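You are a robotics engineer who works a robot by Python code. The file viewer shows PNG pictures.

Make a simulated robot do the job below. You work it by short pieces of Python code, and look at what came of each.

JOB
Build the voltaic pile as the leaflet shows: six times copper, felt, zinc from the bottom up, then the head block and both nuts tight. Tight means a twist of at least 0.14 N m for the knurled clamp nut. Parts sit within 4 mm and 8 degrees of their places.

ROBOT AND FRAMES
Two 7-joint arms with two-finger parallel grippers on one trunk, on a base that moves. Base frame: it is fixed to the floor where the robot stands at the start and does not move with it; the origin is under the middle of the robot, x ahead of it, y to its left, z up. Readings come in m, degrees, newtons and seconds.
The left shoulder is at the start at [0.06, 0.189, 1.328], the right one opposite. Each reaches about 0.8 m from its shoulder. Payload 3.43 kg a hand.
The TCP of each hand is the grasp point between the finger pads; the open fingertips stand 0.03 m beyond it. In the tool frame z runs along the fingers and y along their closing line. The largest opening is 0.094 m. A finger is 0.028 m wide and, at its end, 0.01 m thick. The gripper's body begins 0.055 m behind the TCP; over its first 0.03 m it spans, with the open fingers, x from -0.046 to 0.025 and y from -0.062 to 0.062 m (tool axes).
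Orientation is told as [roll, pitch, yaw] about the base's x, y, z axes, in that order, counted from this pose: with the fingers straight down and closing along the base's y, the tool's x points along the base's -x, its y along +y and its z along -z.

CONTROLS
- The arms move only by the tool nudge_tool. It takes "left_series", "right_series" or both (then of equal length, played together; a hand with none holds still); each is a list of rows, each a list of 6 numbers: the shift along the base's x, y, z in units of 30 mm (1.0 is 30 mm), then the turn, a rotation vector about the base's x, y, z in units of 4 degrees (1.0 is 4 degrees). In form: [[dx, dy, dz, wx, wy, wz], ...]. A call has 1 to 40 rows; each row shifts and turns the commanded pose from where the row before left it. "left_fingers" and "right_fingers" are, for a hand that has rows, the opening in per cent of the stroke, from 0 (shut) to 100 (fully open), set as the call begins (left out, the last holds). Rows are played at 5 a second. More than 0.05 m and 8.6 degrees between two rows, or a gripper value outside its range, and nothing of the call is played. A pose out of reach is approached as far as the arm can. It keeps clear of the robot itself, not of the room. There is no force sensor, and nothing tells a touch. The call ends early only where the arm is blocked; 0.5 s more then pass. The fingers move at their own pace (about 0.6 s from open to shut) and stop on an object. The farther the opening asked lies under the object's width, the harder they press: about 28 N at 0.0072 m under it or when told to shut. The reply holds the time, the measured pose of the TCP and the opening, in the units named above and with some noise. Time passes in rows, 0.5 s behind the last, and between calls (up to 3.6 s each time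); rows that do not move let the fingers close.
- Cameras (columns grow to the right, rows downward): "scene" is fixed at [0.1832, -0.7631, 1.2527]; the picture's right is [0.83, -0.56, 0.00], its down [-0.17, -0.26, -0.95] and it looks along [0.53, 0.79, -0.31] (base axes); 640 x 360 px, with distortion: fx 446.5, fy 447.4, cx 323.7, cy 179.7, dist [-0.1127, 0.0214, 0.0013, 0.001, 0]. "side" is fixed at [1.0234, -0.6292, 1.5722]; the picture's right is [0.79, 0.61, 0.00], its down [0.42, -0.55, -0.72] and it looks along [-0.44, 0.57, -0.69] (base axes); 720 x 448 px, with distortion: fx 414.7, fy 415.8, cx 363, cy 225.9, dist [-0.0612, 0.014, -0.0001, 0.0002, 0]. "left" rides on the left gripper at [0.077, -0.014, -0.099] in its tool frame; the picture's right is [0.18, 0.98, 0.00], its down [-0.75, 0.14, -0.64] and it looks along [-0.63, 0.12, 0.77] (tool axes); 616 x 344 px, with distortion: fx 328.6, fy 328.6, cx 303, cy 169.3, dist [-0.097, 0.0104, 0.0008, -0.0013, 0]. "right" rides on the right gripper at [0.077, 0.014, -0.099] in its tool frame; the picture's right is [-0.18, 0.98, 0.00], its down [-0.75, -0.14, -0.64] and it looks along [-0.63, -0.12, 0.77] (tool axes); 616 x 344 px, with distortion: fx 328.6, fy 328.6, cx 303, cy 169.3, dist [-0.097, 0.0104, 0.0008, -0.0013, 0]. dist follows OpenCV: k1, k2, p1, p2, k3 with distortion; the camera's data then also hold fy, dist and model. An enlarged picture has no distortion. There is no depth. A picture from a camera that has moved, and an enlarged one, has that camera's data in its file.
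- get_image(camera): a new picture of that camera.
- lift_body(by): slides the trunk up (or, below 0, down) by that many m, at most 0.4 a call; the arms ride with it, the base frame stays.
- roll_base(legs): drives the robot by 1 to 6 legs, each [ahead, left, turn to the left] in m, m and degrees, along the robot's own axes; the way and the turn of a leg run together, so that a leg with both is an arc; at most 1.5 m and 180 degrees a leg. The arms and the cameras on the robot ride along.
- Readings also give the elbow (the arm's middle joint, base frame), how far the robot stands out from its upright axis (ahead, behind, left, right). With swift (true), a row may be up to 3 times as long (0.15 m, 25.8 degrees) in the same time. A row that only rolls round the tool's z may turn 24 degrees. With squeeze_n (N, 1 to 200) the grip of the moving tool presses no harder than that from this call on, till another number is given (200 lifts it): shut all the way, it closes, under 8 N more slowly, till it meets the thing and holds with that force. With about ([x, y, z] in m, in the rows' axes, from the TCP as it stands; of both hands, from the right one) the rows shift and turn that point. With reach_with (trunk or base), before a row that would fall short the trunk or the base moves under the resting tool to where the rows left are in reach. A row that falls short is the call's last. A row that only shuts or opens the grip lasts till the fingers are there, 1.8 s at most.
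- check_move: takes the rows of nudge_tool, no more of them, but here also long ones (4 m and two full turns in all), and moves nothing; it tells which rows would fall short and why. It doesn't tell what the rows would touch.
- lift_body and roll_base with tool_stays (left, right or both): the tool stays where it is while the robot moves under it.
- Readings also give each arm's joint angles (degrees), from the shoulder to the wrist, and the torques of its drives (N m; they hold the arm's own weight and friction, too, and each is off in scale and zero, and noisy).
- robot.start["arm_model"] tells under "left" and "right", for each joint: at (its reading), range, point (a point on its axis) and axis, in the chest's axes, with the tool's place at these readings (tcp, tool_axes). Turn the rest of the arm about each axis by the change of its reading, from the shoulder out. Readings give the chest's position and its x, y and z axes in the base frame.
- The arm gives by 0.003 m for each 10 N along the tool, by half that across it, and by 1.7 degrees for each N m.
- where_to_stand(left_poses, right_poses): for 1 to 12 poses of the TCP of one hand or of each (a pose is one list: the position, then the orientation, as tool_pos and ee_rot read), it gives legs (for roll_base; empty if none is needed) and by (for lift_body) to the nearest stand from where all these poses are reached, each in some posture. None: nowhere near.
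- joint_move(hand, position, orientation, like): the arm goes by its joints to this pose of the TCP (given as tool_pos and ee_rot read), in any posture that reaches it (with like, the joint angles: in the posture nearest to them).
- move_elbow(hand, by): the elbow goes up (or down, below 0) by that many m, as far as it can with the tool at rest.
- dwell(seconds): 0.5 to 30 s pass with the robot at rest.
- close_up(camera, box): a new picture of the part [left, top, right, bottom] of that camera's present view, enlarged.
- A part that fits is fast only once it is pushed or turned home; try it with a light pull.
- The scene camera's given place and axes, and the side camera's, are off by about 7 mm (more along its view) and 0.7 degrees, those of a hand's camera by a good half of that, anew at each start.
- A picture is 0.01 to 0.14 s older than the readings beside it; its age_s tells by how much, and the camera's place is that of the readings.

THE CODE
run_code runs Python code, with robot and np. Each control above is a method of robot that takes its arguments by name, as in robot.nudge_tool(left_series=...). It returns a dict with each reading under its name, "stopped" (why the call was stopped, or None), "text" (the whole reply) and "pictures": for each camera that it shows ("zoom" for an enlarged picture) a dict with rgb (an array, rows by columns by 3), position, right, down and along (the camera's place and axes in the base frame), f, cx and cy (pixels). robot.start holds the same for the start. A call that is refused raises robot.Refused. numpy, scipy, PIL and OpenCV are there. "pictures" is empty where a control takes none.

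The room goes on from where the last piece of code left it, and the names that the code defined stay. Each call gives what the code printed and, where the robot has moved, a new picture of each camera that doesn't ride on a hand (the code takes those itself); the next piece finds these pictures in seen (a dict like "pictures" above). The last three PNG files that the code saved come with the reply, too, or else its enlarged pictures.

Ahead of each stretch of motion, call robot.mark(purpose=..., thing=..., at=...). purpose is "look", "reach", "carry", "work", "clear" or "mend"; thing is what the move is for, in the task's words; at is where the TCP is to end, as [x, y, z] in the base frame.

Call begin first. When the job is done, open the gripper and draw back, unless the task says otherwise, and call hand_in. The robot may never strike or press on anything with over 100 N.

Request:
begin()

```text
The code runs in /workdir/runs/start0.
t: 0.0
left_tool_pos: [0.4986, 0.0938, 1.1115]
left_ee_rot: [-0.1, 0.1, 0.0]
left_finger_gap: 0.094
left_joint angles: [-12.2, 45.4, 4.9, 93.3, 0.0, 36.4, 12.2]
left_joint torques: [-0.17, -15.99, -9.29, -0.74, -0.17, 0.37, -0.31]
left_elbow: [0.3108, 0.1354, 1.516]
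right_tool_pos: [0.366, -0.2428, 1.1241]
right_ee_rot: [0.0, 0.1, 0.0]
right_finger_gap: 0.0941
right_joint angles: [10.2, 18.4, 23.7, 117.7, 0.0, 20.2, -10.2]
right_joint torques: [-0.22, -9.44, -7.89, -2.54, 0.12, -0.04, -0.19]
right_elbow: [0.2409, -0.2205, 1.5739]
trunk travel left (down, up): [-0.9, 0.09]
robot x, y, heading: [0.0018, -0.006, -0.1]
stands out: [0.547, 0.23, 0.266, 0.306]
chest position: [0.0026, -0.0002, 1.3266]
chest axes: [[1.0, 0.0, -0.0019], [0.0, 1.0, 0.0005], [0.0019, -0.0005, 1.0]]
at 0 s; pictures: scene, side
```

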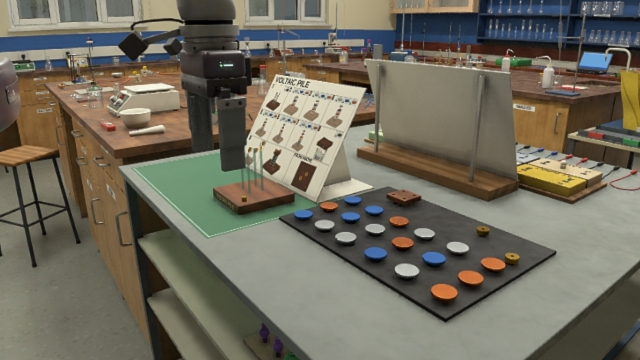

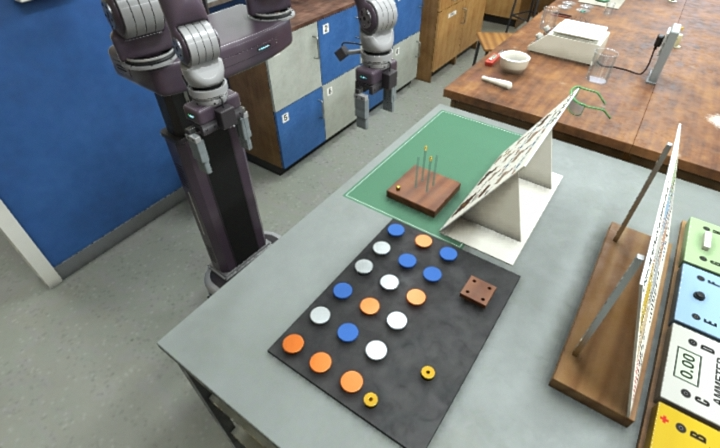

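```python
from PIL import Image
import os
print(robot.start.keys())
print(robot.start['arm_model'])
def sv(r,name,k=None):
    p=r['pictures']; k=k or list(p)[0]
    Image.fromarray(p[k]['rgb']).save(name); return p[k]
r=robot.close_up(camera='scene',box=[240,65,380,205]); z1=sv(r,'leaf.png'); print({k:v for k,v in z1.items() if k!='rgb'},z1['rgb'].shape)
r=robot.close_up(camera='scene',box=[200,130,310,225]); z2=sv(r,'base.png')
r=robot.close_up(camera='side',box=[375,130,475,225]); z3=sv(r,'base2.png')
```

```text
dict_keys(['stopped', 'text', 't', 'left_tool_pos', 'left_ee_rot', 'left_finger_gap', 'left_joint angles', 'left_joint torques', 'left_elbow', 'right_tool_pos', 'right_ee_rot', 'right_finger_gap', 'right_joint angles', 'right_joint torques', 'right_elbow', 'trunk travel left (down, up)', 'robot x, y, heading', 'stands out', 'chest position', 'chest axes', 'pictures', 'arm_model'])
{'left': {'at': [-12.22, 45.36, 4.87, 93.28, -0.03, 36.44, 12.25], 'range': [[-129.0, 129.0], [-18.0, 155.0], [-26.0, 95.0], [2.0, 147.0], [-164.0, 164.0], [-115.0, 55.0], [-172.0, 172.0]], 'point': [[0.0577, 0.1894, -0.0996], [0.0575, 0.1895, 0.0004], [0.1677, 0.1656, 0.1122], [0.3085, 0.1351, 0.1874], [0.3862, 0.1183, 0.1386], [0.4933, 0.095, -0.0091], [0.4935, 0.095, -0.0791]], 'axis': [[-0.0019, 0.0005, 1.0], [0.2117, 0.9773, -0.0001], [0.2117, 0.9773, -0.0001], [0.2117, 0.9773, -0.0001], [-0.5827, 0.1263, 0.8028], [0.2121, 0.9772, 0.0002], [-0.0028, 0.0004, 1.0]], 'slides': [False, False, False, False, False, False, False], 'tcp': [0.4939, 0.095, -0.2141], 'tool_axes': [[-1.0, 0.0, -0.0028], [0.0, 1.0, -0.0004], [0.0028, -0.0004, -1.0]]}, 'right': {'at': [10.19, 18.4, 23.7, 117.65, -0.03, 20.2, -10.16], 'range': [[-129.0, 129.0], [-18.0, 155.0], [-26.0, 95.0], [2.0, 147.0], [-164.0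, 164.0], [-115.0, 55.0], [-172.0, 172.0]], 'point': [[0.0577, -0.1882, -0.0994], [0.0575, -0.1882, 0.0006], [0.1066, -0.197, 0.1513], [0.2365, -0.2203, 0.2461], [0.2981, -0.2314, 0.1771], [0.3611, -0.2428, 0.0046], [0.3613, -0.2428, -0.0654]], 'axis': [[0.0019, -0.0005, -1.0], [0.1769, 0.9842, -0.0001], [0.1769, 0.9842, -0.0001], [0.1769, 0.9842, -0.0001], [0.3424, -0.0617, -0.9375], [0.1764, 0.9843, -0.0003], [0.0027, -0.0008, -1.0]], 'slides': [False, False, False, False, False, False, False], 'tcp': [0.3616, -0.2429, -0.2004], 'tool_axes': [[-1.0, 0.0001, -0.0027], [0.0001, 1.0, -0.0008], [0.0027, -0.0008, -1.0]]}}
{'position': array([ 0.1832, -0.7631,  1.2527]), 'right': array([ 0.8284, -0.5602,  0.    ]), 'down': array([-0.175 , -0.2588, -0.9499]), 'along': array([ 0.5321,  0.7869, -0.3125]), 'f': 1132.8, 'cx': 355.4, 'cy': 294.1, 'age_s': 0.069} (358, 640, 3)
at 0 s; pictures: leaf.png, base.png, base2.png
```

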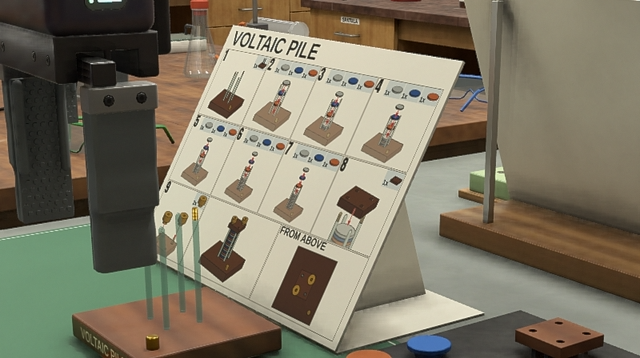

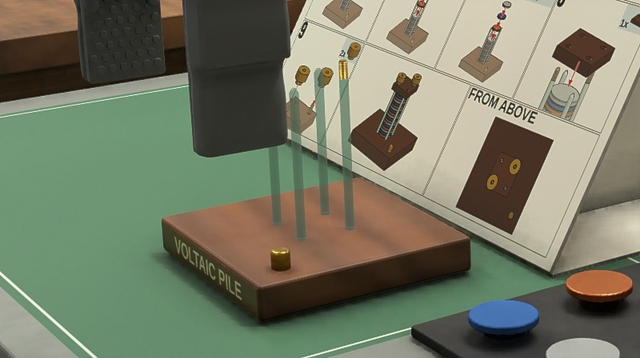

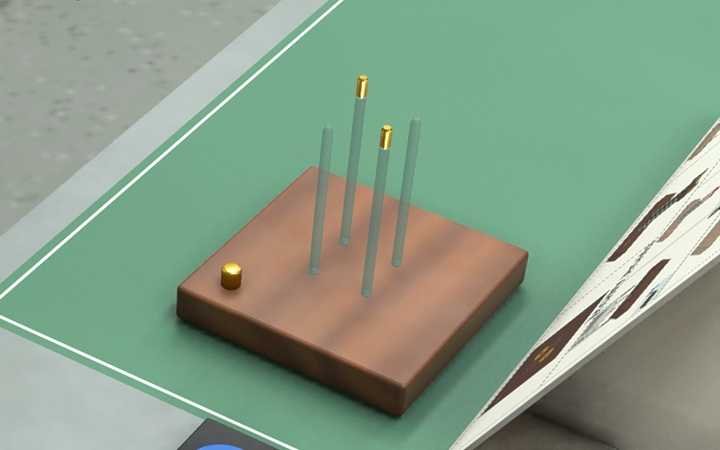

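```python
r=robot.get_image(camera='left'); pl=sv(r,'l.png'); print({k:v for k,v in pl.items() if k!='rgb'})
r=robot.get_image(camera='right'); pr=sv(r,'r.png'); print({k:v for k,v in pr.items() if k!='rgb'})
r=robot.close_up(camera='scene',box=[260,68,367,128]); z=sv(r,'leaf1.png')
```

```text
{'position': array([0.4209, 0.0793, 1.2105]), 'right': array([-1.841e-01,  9.829e-01, -1.000e-04]), 'down': array([0.7545, 0.1414, 0.6409]), 'along': array([ 0.6299,  0.1179, -0.7676]), 'f': 328.6, 'cx': 303.0, 'cy': 169.3, 'fy': 328.6, 'dist': array([-0.097 ,  0.0104,  0.0008, -0.0013,  0.    ]), 'model': 'radial', 'age_s': 0.047}
{'position': array([ 0.2898, -0.2299,  1.224 ]), 'right': array([ 1.842e-01,  9.829e-01, -3.000e-04]), 'down': array([ 0.7542, -0.1411,  0.6414]), 'along': array([ 0.6303, -0.1183, -0.7673]), 'f': 328.6, 'cx': 303.0, 'cy': 169.3, 'fy': 328.6, 'dist': array([-0.097 ,  0.0104,  0.0008, -0.0013,  0.    ]), 'model': 'radial', 'age_s': 0.033}
at 0 s; pictures: l.png, r.png, leaf1.png
```

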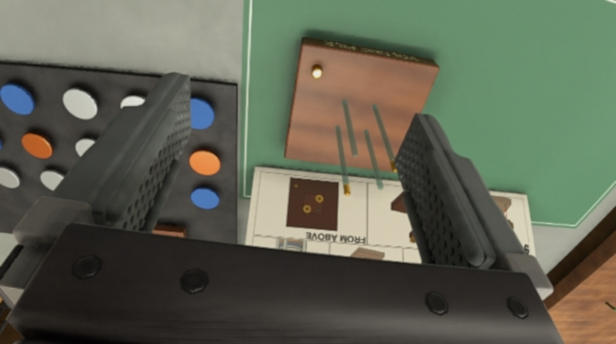

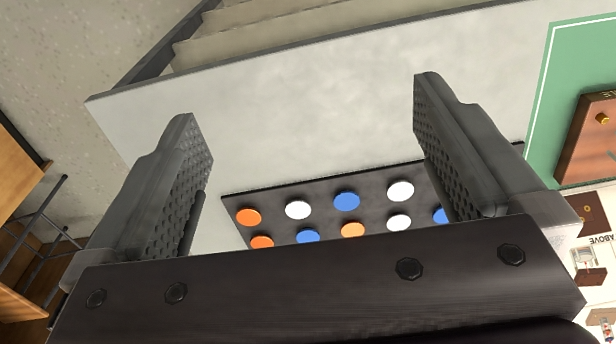

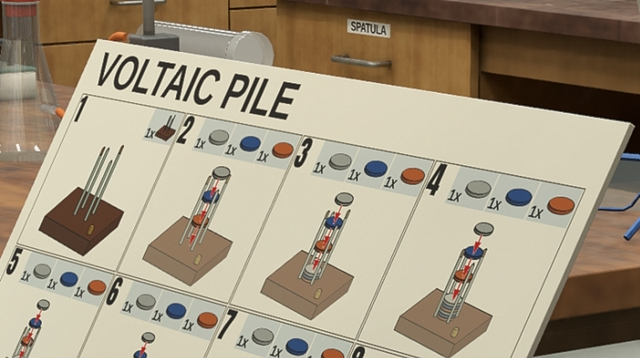

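```python
r=robot.close_up(camera='scene',box=[250,105,357,165]); z=sv(r,'leaf2.png')
r=robot.close_up(camera='scene',box=[235,140,342,200]); z=sv(r,'leaf3.png')
r=robot.close_up(camera='left',box=[250,160,400,260]); z=sv(r,'leaf4.png')
```

```text
at 0 s; pictures: leaf2.png, leaf3.png, leaf4.png
```

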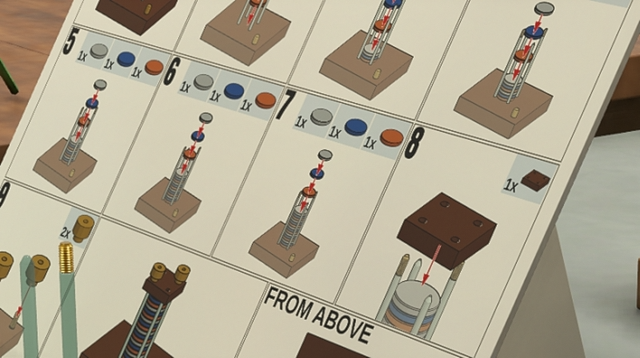

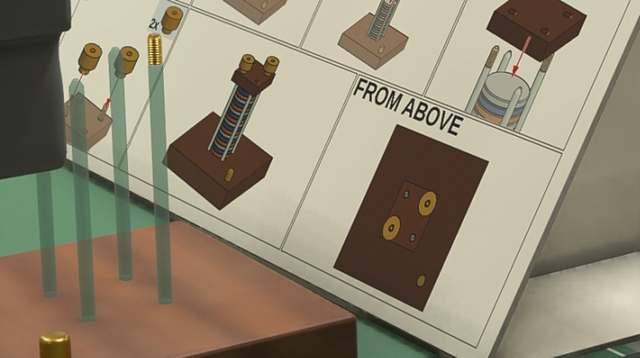

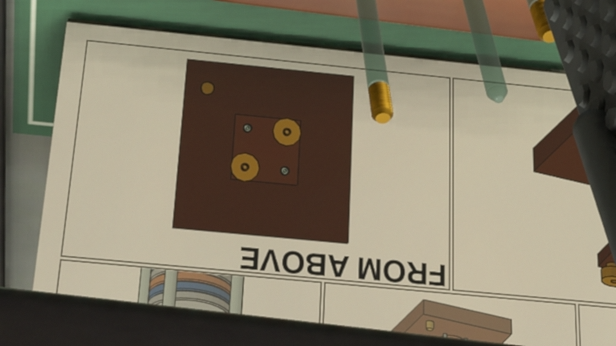

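```python
r=robot.close_up(camera='side',box=[260,210,530,448]); zm=sv(r,'mat.png')
r=robot.close_up(camera='scene',box=[270,180,560,325]); zm2=sv(r,'mat2.png')
r=robot.close_up(camera='scene',box=[440,215,547,275]); zm3=sv(r,'mat3.png')
```

```text
at 0 s; pictures: mat.png, mat2.png, mat3.png
```

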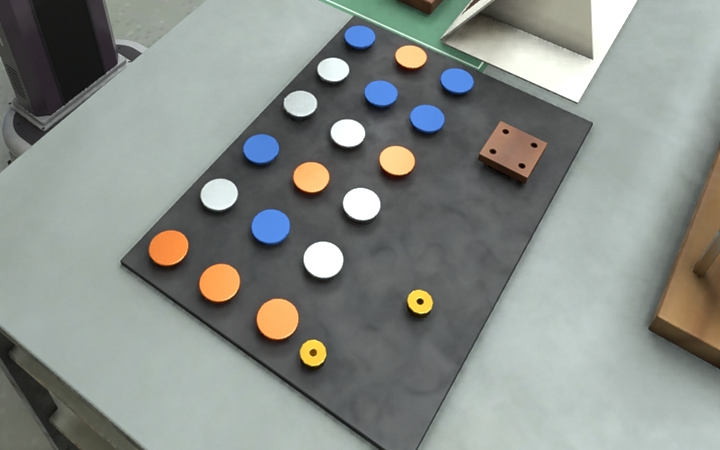

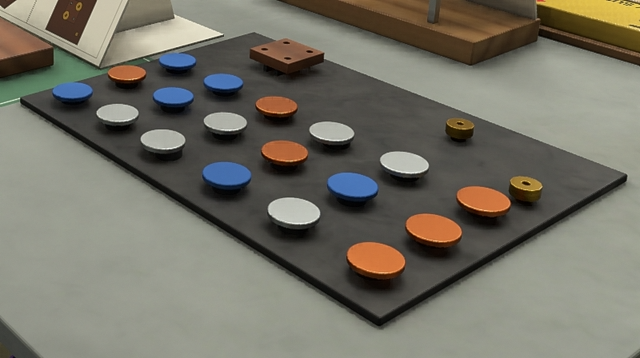

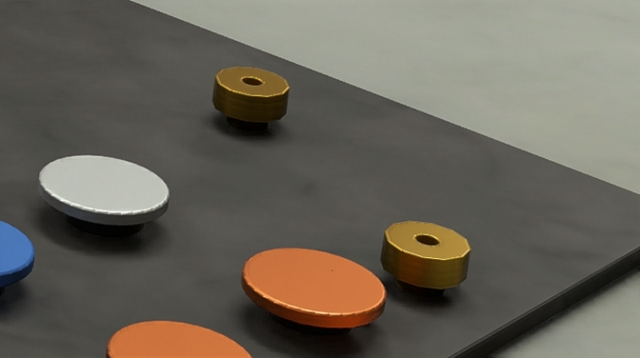

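```python
import cv2
from scipy.optimize import least_squares
def ray(p,u,v):
    if 'dist' in p and p.get('dist') is not None:
        K=np.array([[p['f'],0,p['cx']],[0,p.get('fy',p['f']),p['cy']],[0,0,1]])
        x,y=cv2.undistortPointsIter(np.array([[[u,v]]],float),K,np.array(p['dist'],float),None,None,(3,50,1e-10))[0,0]
    else:
        x=(u-p['cx'])/p['f']; y=(v-p['cy'])/p.get('fy',p['f'])
    d=np.array(p['along'])+x*np.array(p['right'])+y*np.array(p['down'])
    return np.array(p['position'],float),d/np.linalg.norm(d)
def proj(p,X):
    X=np.atleast_2d(X)-np.array(p['position'])
    c=np.stack([X@np.array(p['right']),X@np.array(p['down']),X@np.array(p['along'])],1)
    x=c[:,0]/c[:,2]; y=c[:,1]/c[:,2]
    if 'dist' in p and p.get('dist') is not None:
        k1,k2,p1,p2,k3=p['dist']; r2=x*x+y*y; f=1+k1*r2+k2*r2*r2+k3*r2**3
        x,y=x*f+2*p1*x*y+p2*(r2+2*x*x), y*f+p1*(r2+2*y*y)+2*p2*x*y
    return np.stack([p['f']*x+p['cx'],p.get('fy',p['f'])*y+p['cy']],1)
def tri(obs):
    A=np.zeros((3,3));b=np.zeros(3);R=[]
    for p,u,v in obs:
        o,d=ray(p,u,v);M=np.eye(3)-np.outer(d,d);A+=M;b+=M@o;R.append((M,o))
    X=np.linalg.solve(A,b)
    return X,[float(np.linalg.norm(M@(X-o))) for M,o in R]
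def onz(p,u,v,z):
    o,d=ray(p,u,v); return o+d*(z-o[2])/d[2]
def zoom(cam,box,name=None):
    r=robot.close_up(camera=cam,box=list(box)); p=r['pictures']['zoom']
    if name: Image.fromarray(p['rgb']).save(name)
    return p
np.set_printoptions(precision=4,suppress=True,linewidth=160)
zs=zoom('side',[365,140,485,215],'a.png'); zc=zoom('scene',[200,142,307,202],'b.png'); zl=zoom('left',[270,30,450,200],'c.png')
for z in (zs,zc,zl): print(z['f'],z['cx'],z['cy'],z['rgb'].shape)
print(robot.start['pictures']['side'].keys())
```

```text
2468.2 -11.9 514.0 (450, 720, 3)
2637.7 738.7 225.3 (358, 640, 3)
644.9 190.4 285.0 (346, 616, 3)
dict_keys(['position', 'right', 'down', 'along', 'f', 'cx', 'cy', 'fy', 'dist', 'model', 'age_s', 'rgb'])
at 0 s; pictures: a.png, b.png, c.png
```

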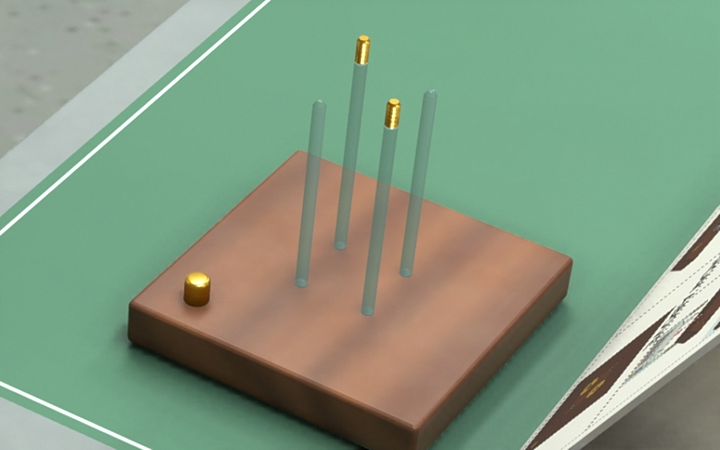

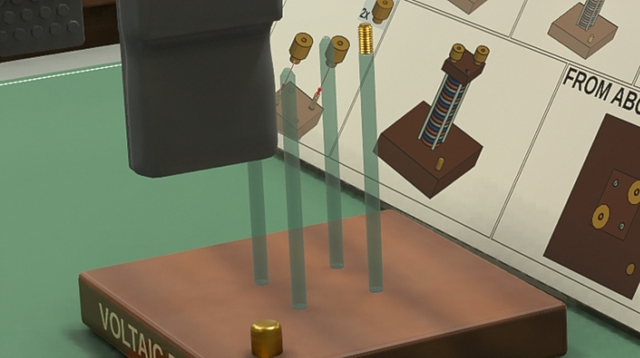

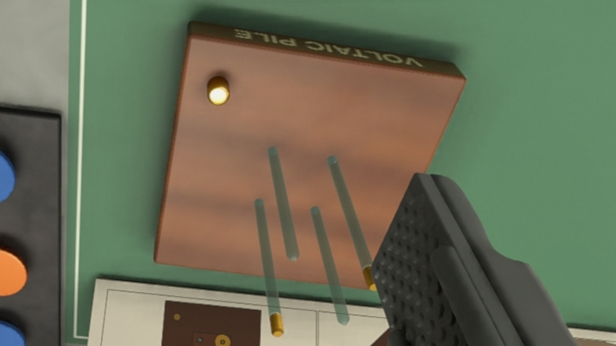

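```python
pts={'Ab':[(zs,302,283),(zc,299,306),(zl,273,150)],'At':[(zs,319,102),(zc,288,68),(zl,293,257)],
'Bb':[(zs,341,245),(zc,261,282),(zl,333,160)],'Bt':[(zs,363,38),(zl,374,286)],
'Cb':[(zs,368,312),(zc,376,290),(zl,259,202)],'Ct':[(zs,394,102),(zc,365,25),(zl,278,332)],
'Db':[(zs,406,272),(zc,336,265),(zl,316,210)],'Dt':[(zs,431,92),(zc,327,37),(zl,344,321)],
'post':[(zs,197,279),(zc,266,324),(zl,218,95)],
'c1':[(zs,300,151),(zc,80,274),(zl,466,79)],'c3':[(zs,416,428),(zc,567,303),(zl,155,262)],'c4':[(zs,572,259),(zc,391,210)],'c2':[(zs,129,305),(zl,189,35)]}
for k,o in pts.items():
    X,e=tri(o); print(k,X,np.round(e,4), tri(o[:2])[0])
```

```text
Ab [0.5924 0.1571 0.8812] [0.0093 0.0107 0.007 ] [0.5961 0.1516 0.8859]
At [0.5926 0.156  0.9798] [0.0092 0.0109 0.0061] [0.5957 0.149  0.9845]
Bb [0.5917 0.1922 0.8814] [0.0095 0.0106 0.0067] [0.5952 0.1859 0.8862]
Bt [0.5914 0.1957 0.9819] [0.0023 0.0023] [0.5914 0.1957 0.9819]
Cb [0.6273 0.1579 0.8809] [0.009  0.0106 0.0065] [0.6305 0.1522 0.8858]
Ct [0.6273 0.1575 0.9924] [0.0084 0.0103 0.0055] [0.6297 0.1507 0.997 ]
Db [0.6261 0.1931 0.8816] [0.0094 0.0109 0.0066] [0.6293 0.1864 0.8868]
Dt [0.6265 0.1921 0.9796] [0.0093 0.0111 0.0061] [0.6292 0.1843 0.9846]
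post [0.5609 0.1178 0.8926] [0.0092 0.0102 0.0067] [0.5648 0.1129 0.8969]
c1 [0.5341 0.246  0.8802] [0.0108 0.0109 0.0077] [0.5387 0.2396 0.8845]
c3 [0.6851 0.1029 0.8803] [0.0078 0.0103 0.0065] [0.6878 0.0974 0.8858]
c4 [0.6834 0.2424 0.8859] [0.0093 0.0093] [0.6834 0.2424 0.8859]
c2 [0.5368 0.1008 0.8645] [0.0011 0.0011] [0.5368 0.1008 0.8645]
at 0 s; pictures: none, as the robot has not moved
```

```python
za=zoom('scene',[385,245,492,305],'a.png'); zb=zoom('scene',[350,175,457,235],'b.png'); zc2=zoom('side',[420,255,540,330],'c.png')
```

```text
at 0 s; pictures: a.png, b.png, c.png
```

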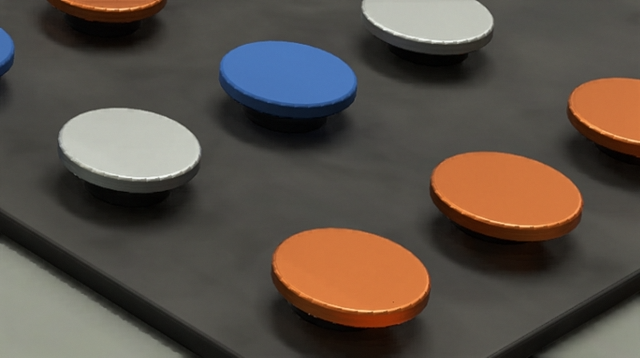

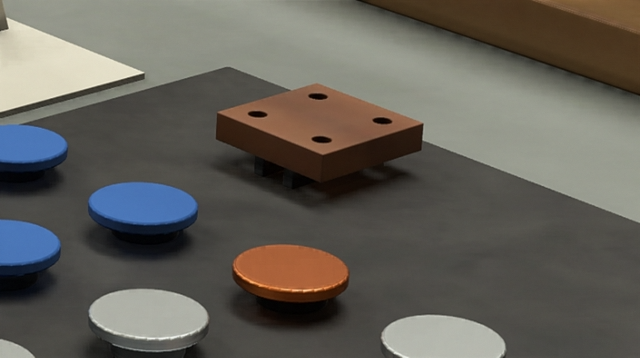

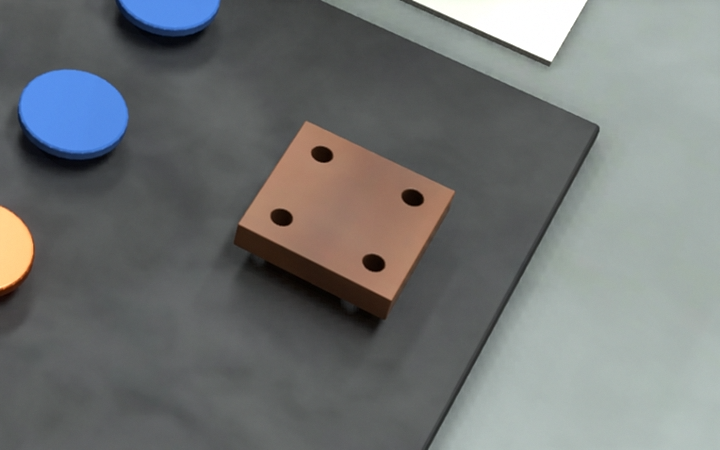

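```python
S=robot.start['pictures']
side_px={'f1':(396,230),'c1':(424,241),'f2':(448,254),'z1':(381,248),'f3':(407,261),'f4':(432,274),'z2':(364,266),'z3':(389,282),'c2':(416,297),'f5':(343,290),'c3':(370,306),'z4':(397,320),'z5':(320,315),'f6':(347,332),'z6':(376,350),'c4':(292,343),'c5':(320,362),'c6':(351,381)}
scene_px={'f1':(303,214),'c1':(328,205),'f2':(352,200),'z1':(324,225),'f3':(350,216),'f4':(374,210),'z2':(345,237),'z3':(375,228),'c2':(398,221),'f5':(375,253),'c3':(402,242),'z4':(424,233),'z5':(406,270),'f6':(434,258),'z6':(457,247),'c4':(444,291),'c5':(470,277),'c6':(493,264)}
def blob(p,uv,thr=None):
    im=p['rgb'].astype(float); v=im.max(2)
    v=cv2.GaussianBlur(v,(0,0),0.8)
    u0,v0=int(round(uv[0])),int(round(uv[1]))
    if thr is None: thr=88
    m=(v>thr).astype(np.uint8)
    m=cv2.morphologyEx(m,cv2.MORPH_OPEN,np.ones((5,5)))
    n,lab=cv2.connectedComponents(m); l=lab[v0,u0]
    mm=(lab==l).astype(np.uint8)
    cs,_=cv2.findContours(mm,cv2.RETR_EXTERNAL,cv2.CHAIN_APPROX_NONE); c=max(cs,key=len)
    return c[:,0,:].astype(float)
def zoom_at(cam,u,v,w):
    W,H={'side':(720,448),'scene':(640,360),'left':(616,344),'right':(616,344)}[cam]
    h=w*H/W
    l=min(max(u-w/2,0),W-w); t=min(max(v-h/2,0),H-h)
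    return zoom(cam,[l,t,l+w,t+h])
def px_in(pz,pfull,u,v):
    o,d=ray(pfull,u,v); return proj(pz,o+d)[0]
D={}; tiles=[]
for k in side_px:
    D[k]={}
    for cam,px,w in (('side',side_px,120),('scene',scene_px,107)):
        p=zoom_at(cam,*px[k],w); uv=px_in(p,S[cam],*px[k])
        D[k][cam]=(p,uv)
def crop(p,uv,s=100):
    im=cv2.copyMakeBorder(p['rgb'],s,s,s,s,cv2.BORDER_CONSTANT); u,v=int(uv[0]),int(uv[1]); return im[v:v+2*s,u:u+2*s].copy()
rows=[]
for cam,thr in (('side',125),('scene',80)):
    t=[]
    for k in D:
        p,uv=D[k][cam]; c=blob(p,uv,thr); e=cv2.fitEllipse(c.astype(np.float32)); D[k][cam+'_c']=c; D[k][cam+'_e']=e
        q=dict(p); q['rgb']=p['rgb'].copy(); cv2.polylines(q['rgb'],[c.astype(np.int32)],True,(0,255,0),1); t.append(crop(q,uv,90))
    rows+= [np.hstack(t[:9]),np.hstack(t[9:])]
Image.fromarray(np.vstack(rows)).save('a.png')
```

```text
at 0 s; pictures: a.png
```

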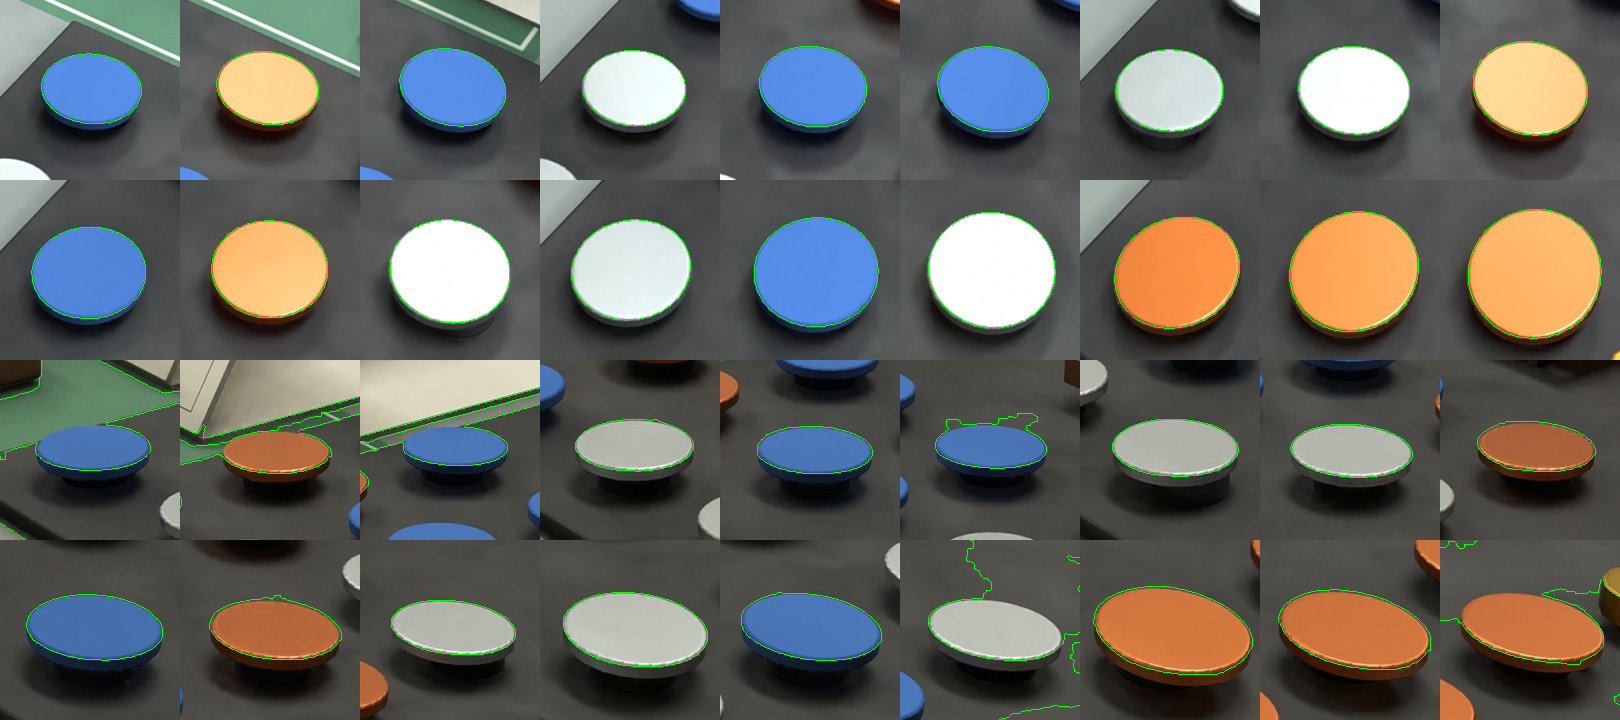

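```python
def topc(p,uv,bg):
    im=p['rgb'].astype(float).max(2); u0,v0=int(uv[0]),int(uv[1]); top=np.median(im[v0-4:v0+5,u0-4:u0+5])
    return blob(p,uv,bg+0.55*(top-bg))
for k in D:
    for cam,bg in (('side',85),('scene',70)):
        p,uv=D[k][cam]; c=topc(p,uv,bg); D[k][cam+'_c']=c; D[k][cam+'_e']=cv2.fitEllipse(c.astype(np.float32))
    X,e=tri([(D[k][c][0],*D[k][c+'_e'][0]) for c in ('side','scene')])
    s=''
    for c in ('side','scene'):
        P=np.array([onz(D[k][c][0],u,v,X[2]) for u,v in D[k][c+'_c']]); ee=cv2.fitEllipse((P[:,:2]*1000).astype(np.float32)); s+=f' {ee[1][0]:.1f} {ee[1][1]:.1f}'
    print(k,X,np.round(e,4),s)
zf1=zoom('scene',[165,85,325,175],'a.png'); zf2=zoom('side',[315,65,435,140],'b.png'); zf3=zoom('side',[160,105,280,180],'c.png')
```

```text
f1 [0.6256 0.0208 0.8431] [0.0071 0.0071]  40.8 41.3 164.0 238.8
c1 [ 0.7175 -0.0022  0.8809] [0.0076 0.0076]  38.6 38.7 40.2 41.8
f2 [ 0.784  -0.0029  0.8816] [0.0077 0.0077]  38.6 39.1 39.5 42.7
z1 [ 0.6527 -0.0802  0.8798] [0.0073 0.0073]  38.3 38.6 39.9 41.4
f3 [ 0.7215 -0.077   0.8805] [0.0072 0.0072]  38.8 39.1 40.0 40.8
f4 [ 0.7863 -0.0768  0.881 ] [0.0071 0.0071]  38.8 39.1 40.0 40.9
z2 [ 0.6547 -0.1493  0.8793] [0.0068 0.0068]  38.5 38.8 40.0 41.3
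z3 [ 0.7256 -0.1516  0.8799] [0.0066 0.0066]  38.4 38.7 40.0 41.6
c2 [ 0.7915 -0.1502  0.8803] [0.0065 0.0065]  38.5 38.7 39.9 41.6
f5 [ 0.6607 -0.2297  0.8788] [0.0063 0.0063]  38.9 39.3 40.1 40.6
c3 [ 0.7296 -0.2263  0.8793] [0.006 0.006]  38.5 38.7 40.0 41.2
z4 [ 0.7927 -0.2213  0.8799] [0.006 0.006]  38.6 38.8 40.0 41.2
z5 [ 0.6647 -0.3043  0.8781] [0.0057 0.0057]  38.5 38.9 40.0 40.8
f6 [ 0.7337 -0.3011  0.8789] [0.0057 0.0057]  39.0 39.3 40.0 40.4
z6 [ 0.7996 -0.2985  0.8794] [0.0055 0.0055]  38.6 38.9 39.9 41.1
c4 [ 0.6675 -0.3835  0.8776] [0.0051 0.0051]  38.4 38.8 39.9 40.4
c5 [ 0.7344 -0.3804  0.8781] [0.005 0.005]  38.5 38.8 39.8 40.6
c6 [ 0.8025 -0.3745  0.8788] [0.005 0.005]  38.6 38.8 39.8 40.7
at 0 s; pictures: a.png, b.png, c.png
```

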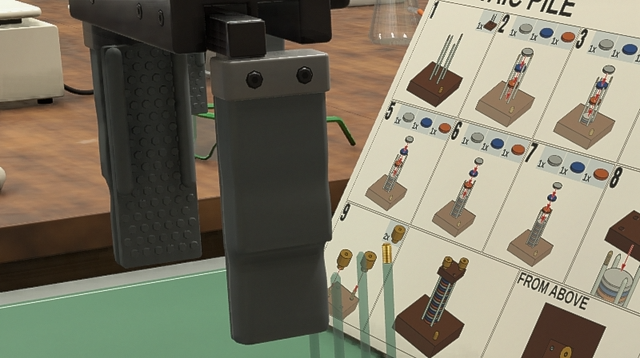

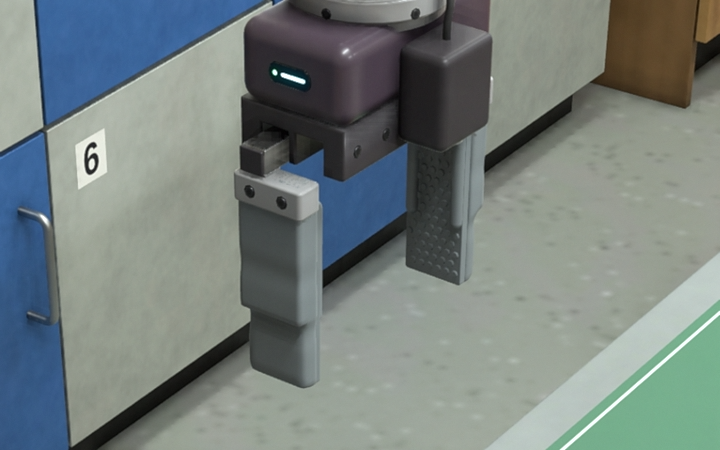

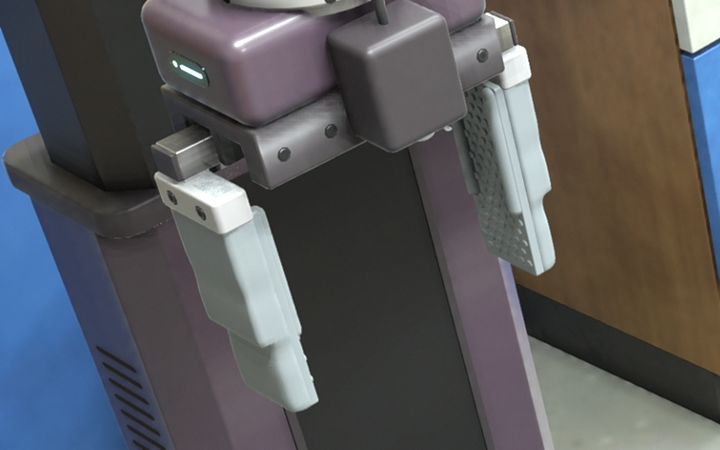

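```python
from scipy.spatial.transform import Rotation as Rot
R0=np.diag([-1.,1,-1])
def toolR(rpy): return Rot.from_euler('xyz',rpy,degrees=True).as_matrix()@R0
def rpy_of(R): return Rot.from_matrix(R@R0).as_euler('xyz',degrees=True)
st=robot.start
def pose(r,h): return np.array(r[h+'_tool_pos']),toolR(r[h+'_ee_rot'])
def finger_lines(P,R,gap):
    L=[]
    for s in (-1,1):
        y0=s*gap/2; y1=s*(gap/2+0.01)
        q=[(-.014,y0,.03),(.014,y0,.03),(.014,y1,.03),(-.014,y1,.03)]
        for i in range(4):
            L.append((q[i],q[(i+1)%4])); L.append((q[i],(q[i][0],q[i][1],0.0)))
    return [(P+R@np.array(a),P+R@np.array(b)) for a,b in L]
def draw(p,lines,name=None,col=(255,0,0),im=None,scale=1):
    if im is None:
        im=p['rgb'].copy()
        if scale!=1: im=cv2.resize(im,None,fx=scale,fy=scale,interpolation=cv2.INTER_CUBIC)
    for a,b in lines:
        q=(proj(p,np.array([a,b]))+0.5)*scale-0.5
        if np.abs(q).max()>1e4: continue
        cv2.line(im,tuple(np.round(q[0]*16).astype(int)),tuple(np.round(q[1]*16).astype(int)),col,1,cv2.LINE_AA,4)
    if name: Image.fromarray(im).save(name)
    return im
FL=finger_lines(*pose(st,'left'),.094)+finger_lines(*pose(st,'right'),.094)
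a=draw(zf1,FL[:16],scale=1.5); b=draw(zf2,FL[:16],scale=1.5); c=draw(zf3,FL[16:],scale=1.5)
Image.fromarray(a).save('a.png'); Image.fromarray(np.hstack([b[:,250:850],c[:,250:900]])).save('b.png')
Image.fromarray(np.vstack([draw(pl,FL[:16],scale=2),draw(pr,FL[16:],scale=2)])).save('c.png')
```

```text
at 0 s; pictures: a.png, b.png, c.png
```

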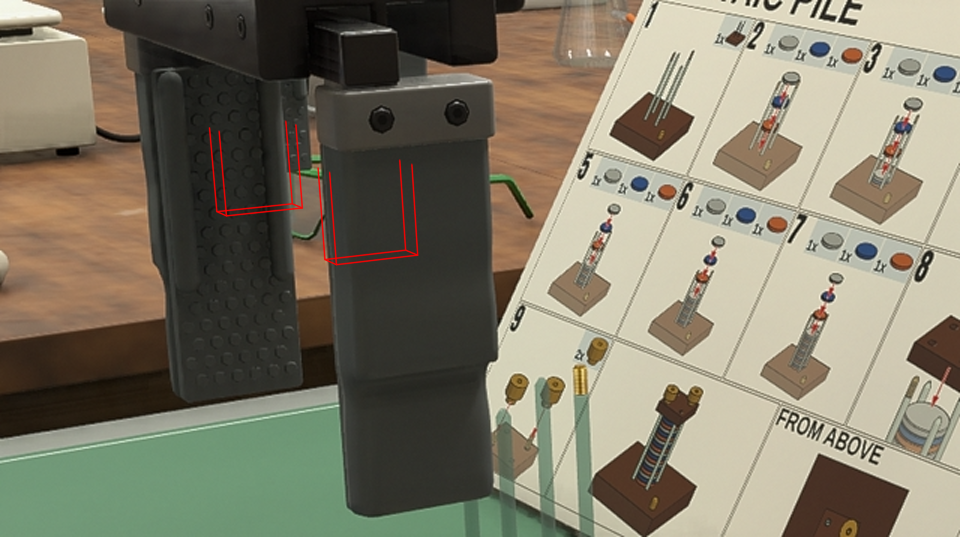

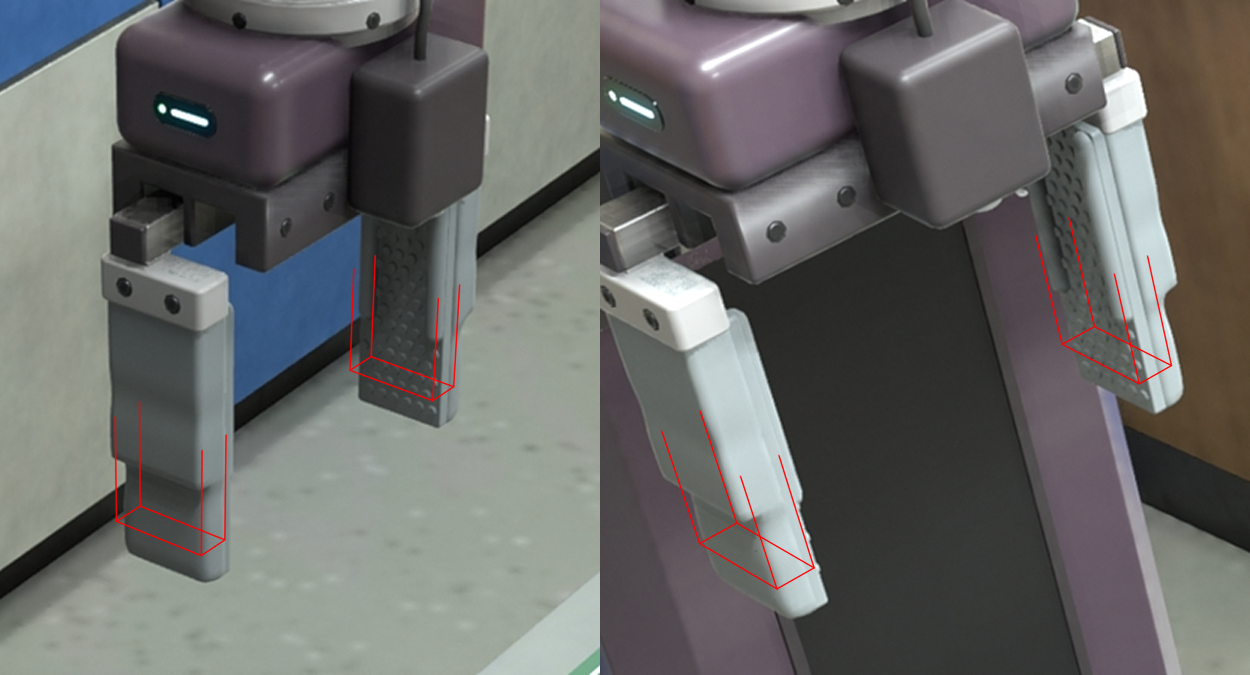

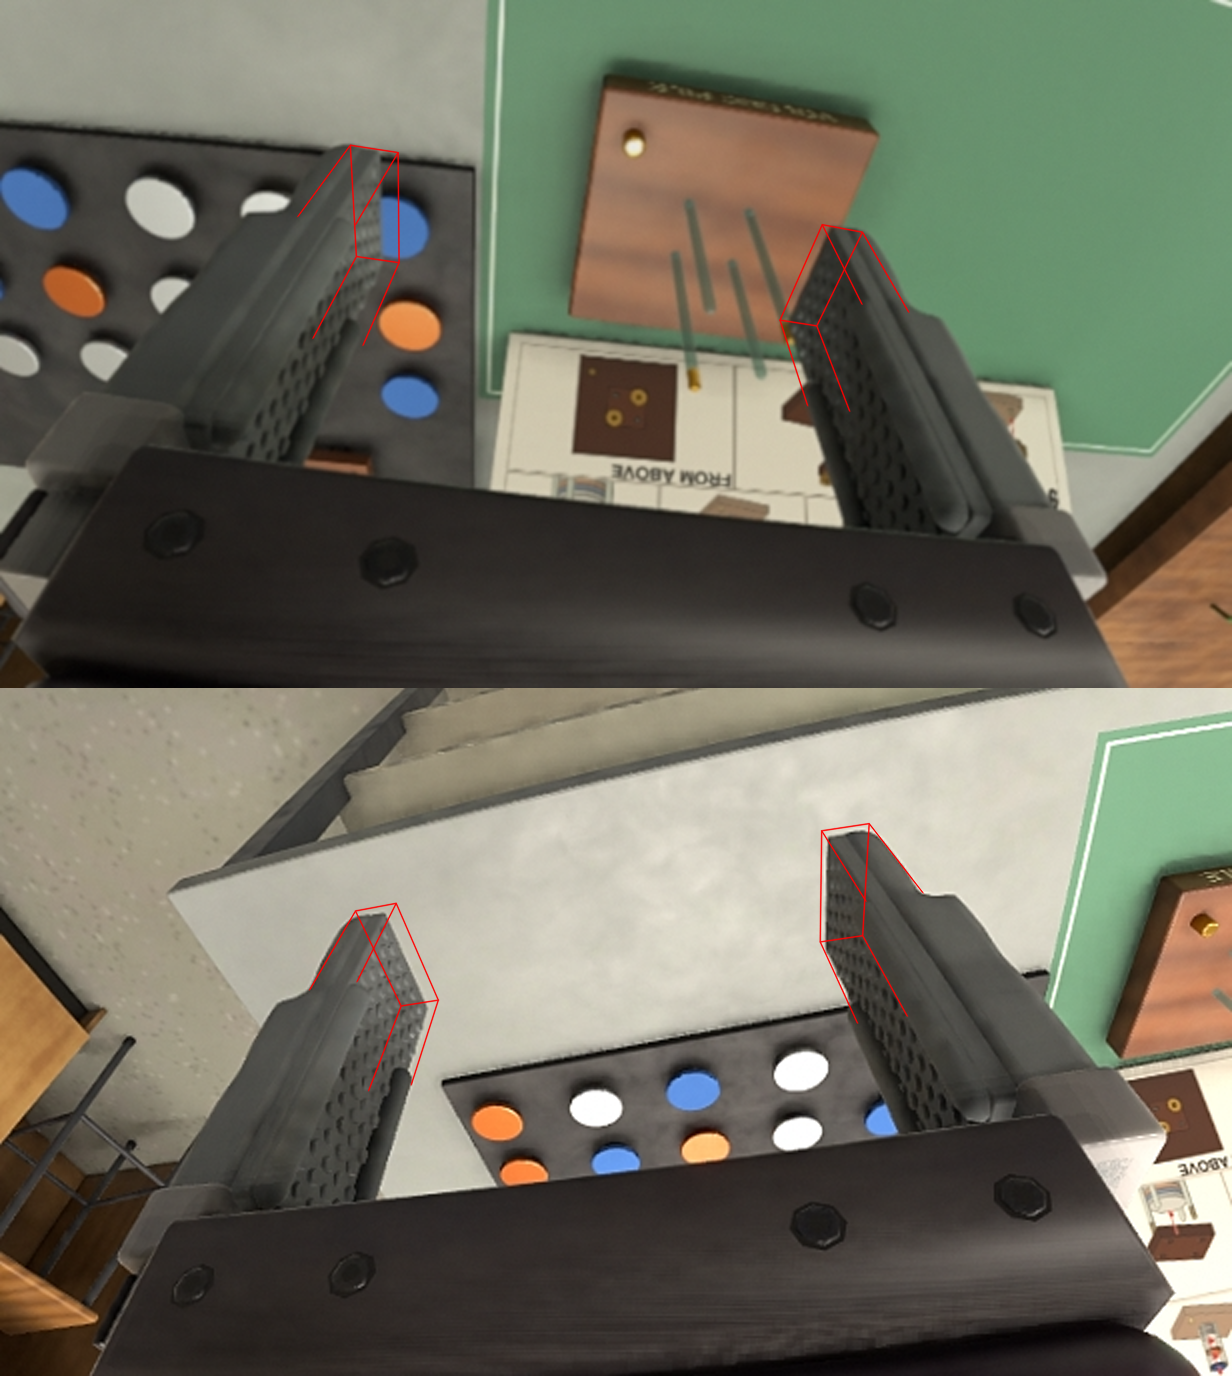

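```python
a=draw(zf1,FL[16:],scale=2); Image.fromarray(a).save('a.png')
zr1=zoom('right',[130,90,260,220]); zr2=zoom('right',[380,55,510,185])
zl1=zoom('left',[110,55,240,185]); zl2=zoom('left',[360,95,490,225])
Image.fromarray(np.vstack([np.hstack([zr1['rgb'],zr2['rgb']]),np.hstack([zl1['rgb'],zl2['rgb']])])).save('b.png')
zt=zoom('side',[130,200,370,350],'c.png')
```

```text
at 0 s; pictures: a.png, b.png, c.png
```

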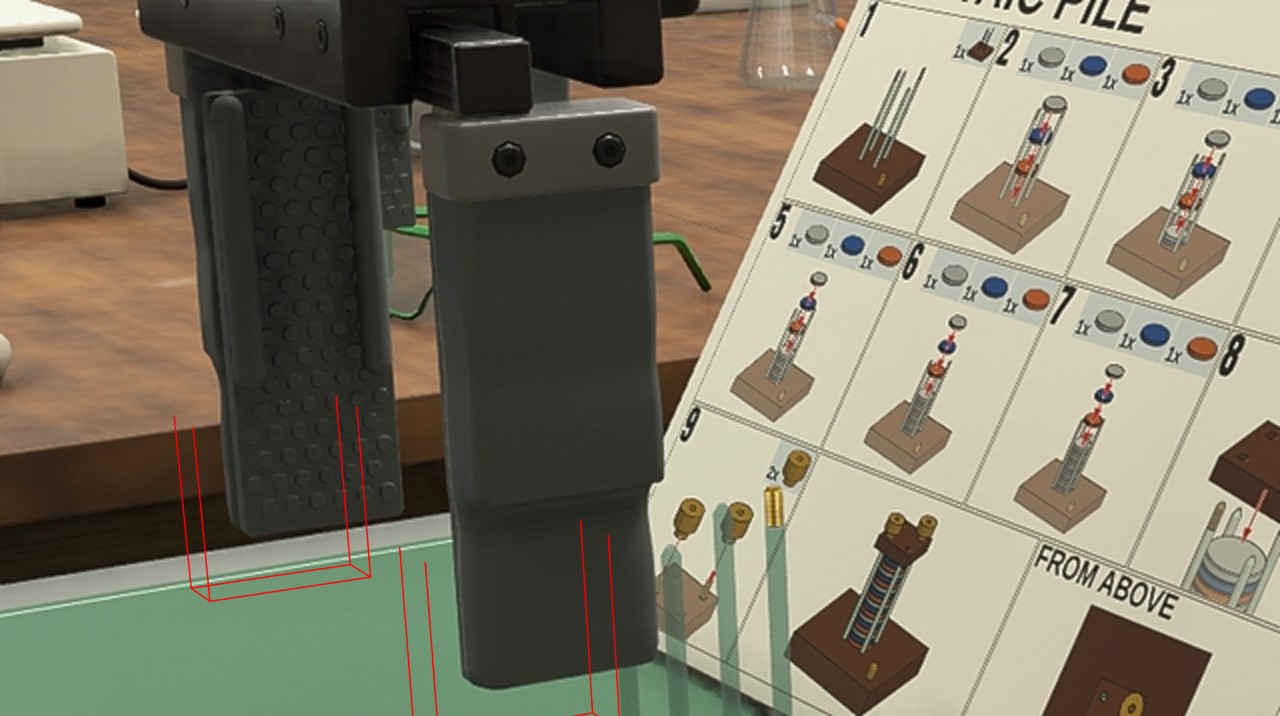

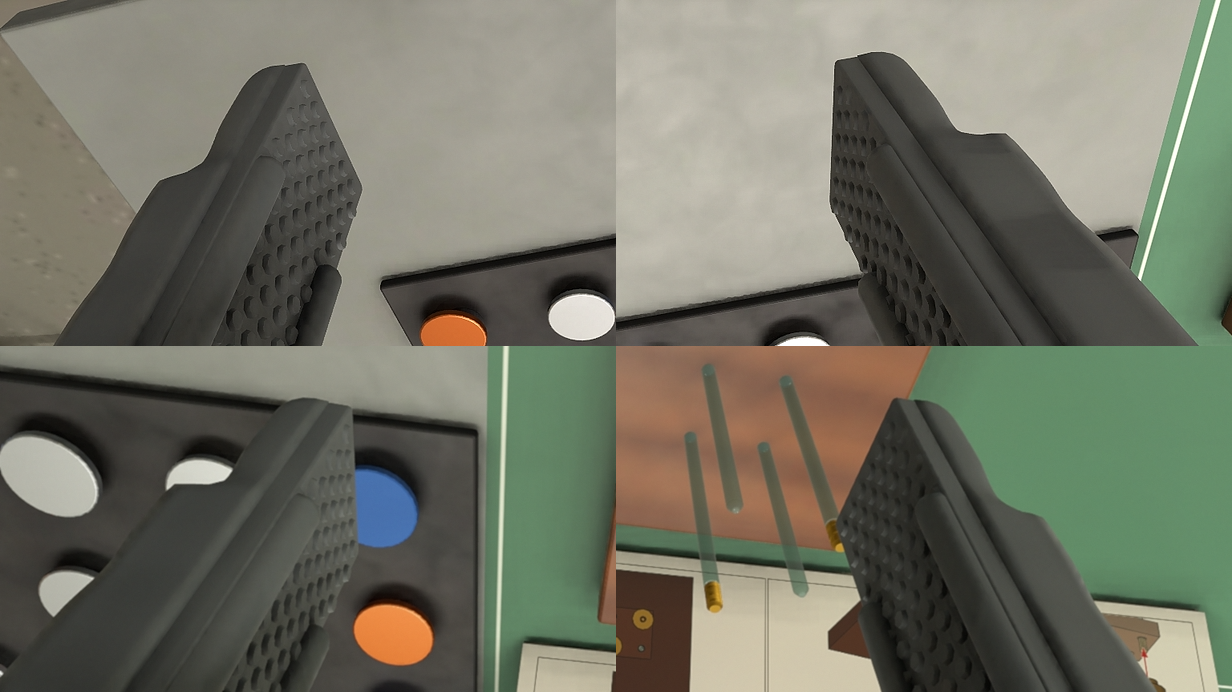

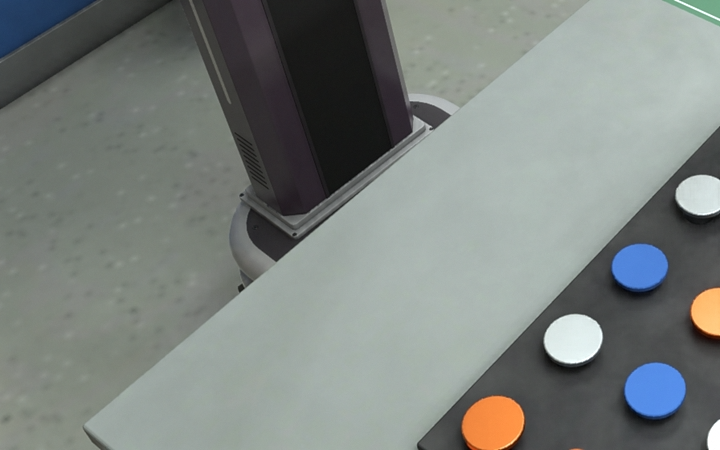

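```python
# observation store: (point name, camera name, picture, u, v, sigma_px, hand pose or None)
OBS=[]
def add(name,cam,p,u,v,sig,r=None): OBS.append(dict(n=name,cam=cam,p={k:x for k,x in p.items() if k!='rgb'},uv=np.array([u,v],float),s=sig,r=r))
p,uv=D['f1']['scene']; c=blob(p,uv,125); D['f1']['scene_c']=c; D['f1']['scene_e']=cv2.fitEllipse(c.astype(np.float32)); print(D['f1']['scene_e'])
for k in D:
    for cam in ('side','scene'): add('d_'+k,cam,D[k][cam][0],*D[k][cam+'_e'][0],1.0)
for k,o in pts.items():
    for p,u,v in o:
        cam='side' if p is zs else 'scene' if p is zc else 'left'
        if k=='c2' and cam=='left': continue
        if k=='Bt' and cam=='left': continue
        add(k,cam,p,u,v,2.0,st)
add('c2','left',zl,190,36,2.0,st)
for n,p,u,v in [('hb1',zc2,322,154),('hb2',zc2,413,198),('hb3',zc2,373.5,262.5),('hb4',zc2,281.5,217)]: add(n,'side',p,u,v,1)
for n,p,u,v in [('hb1',zb,257.5,114),('hb2',zb,318,96),('hb3',zb,382,120.5),('hb4',zb,321,139.5)]: add(n,'scene',p,u,v,1)
# discs in hand cameras
hp={'left':{'c1':(205,163),'f2':(205,198),'z2':(80,104),'f5':(17,99),'c3':(37,146)},'right':{'c4':(248,217),'z5':(298,210),'f5':(346,201),'z2':(400,191),'z3':(399,222),'c3':(352,230)}}
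t=[]
for cam,pf in (('left',pl),('right',pr)):
    for k,(u,v) in hp[cam].items():
        p=zoom_at(cam,u,v,103); uv=px_in(p,pf,u,v); c=topc(p,uv,70); e=cv2.fitEllipse(c.astype(np.float32))
        q=dict(p); q['rgb']=p['rgb'].copy(); cv2.polylines(q['rgb'],[c.astype(np.int32)],True,(0,255,0),1); t.append(crop(q,uv,130))
        D[k][cam]=(p,uv); D[k][cam+'_e']=e
t.append(t[0]*0)
Image.fromarray(np.vstack([np.hstack(t[:6]),np.hstack(t[6:])])).save('a.png')
```

```text
((226.18179321289062, 251.5493927001953), (237.08773803710938, 488.056884765625), 79.07684326171875)
at 0 s; pictures: a.png
```

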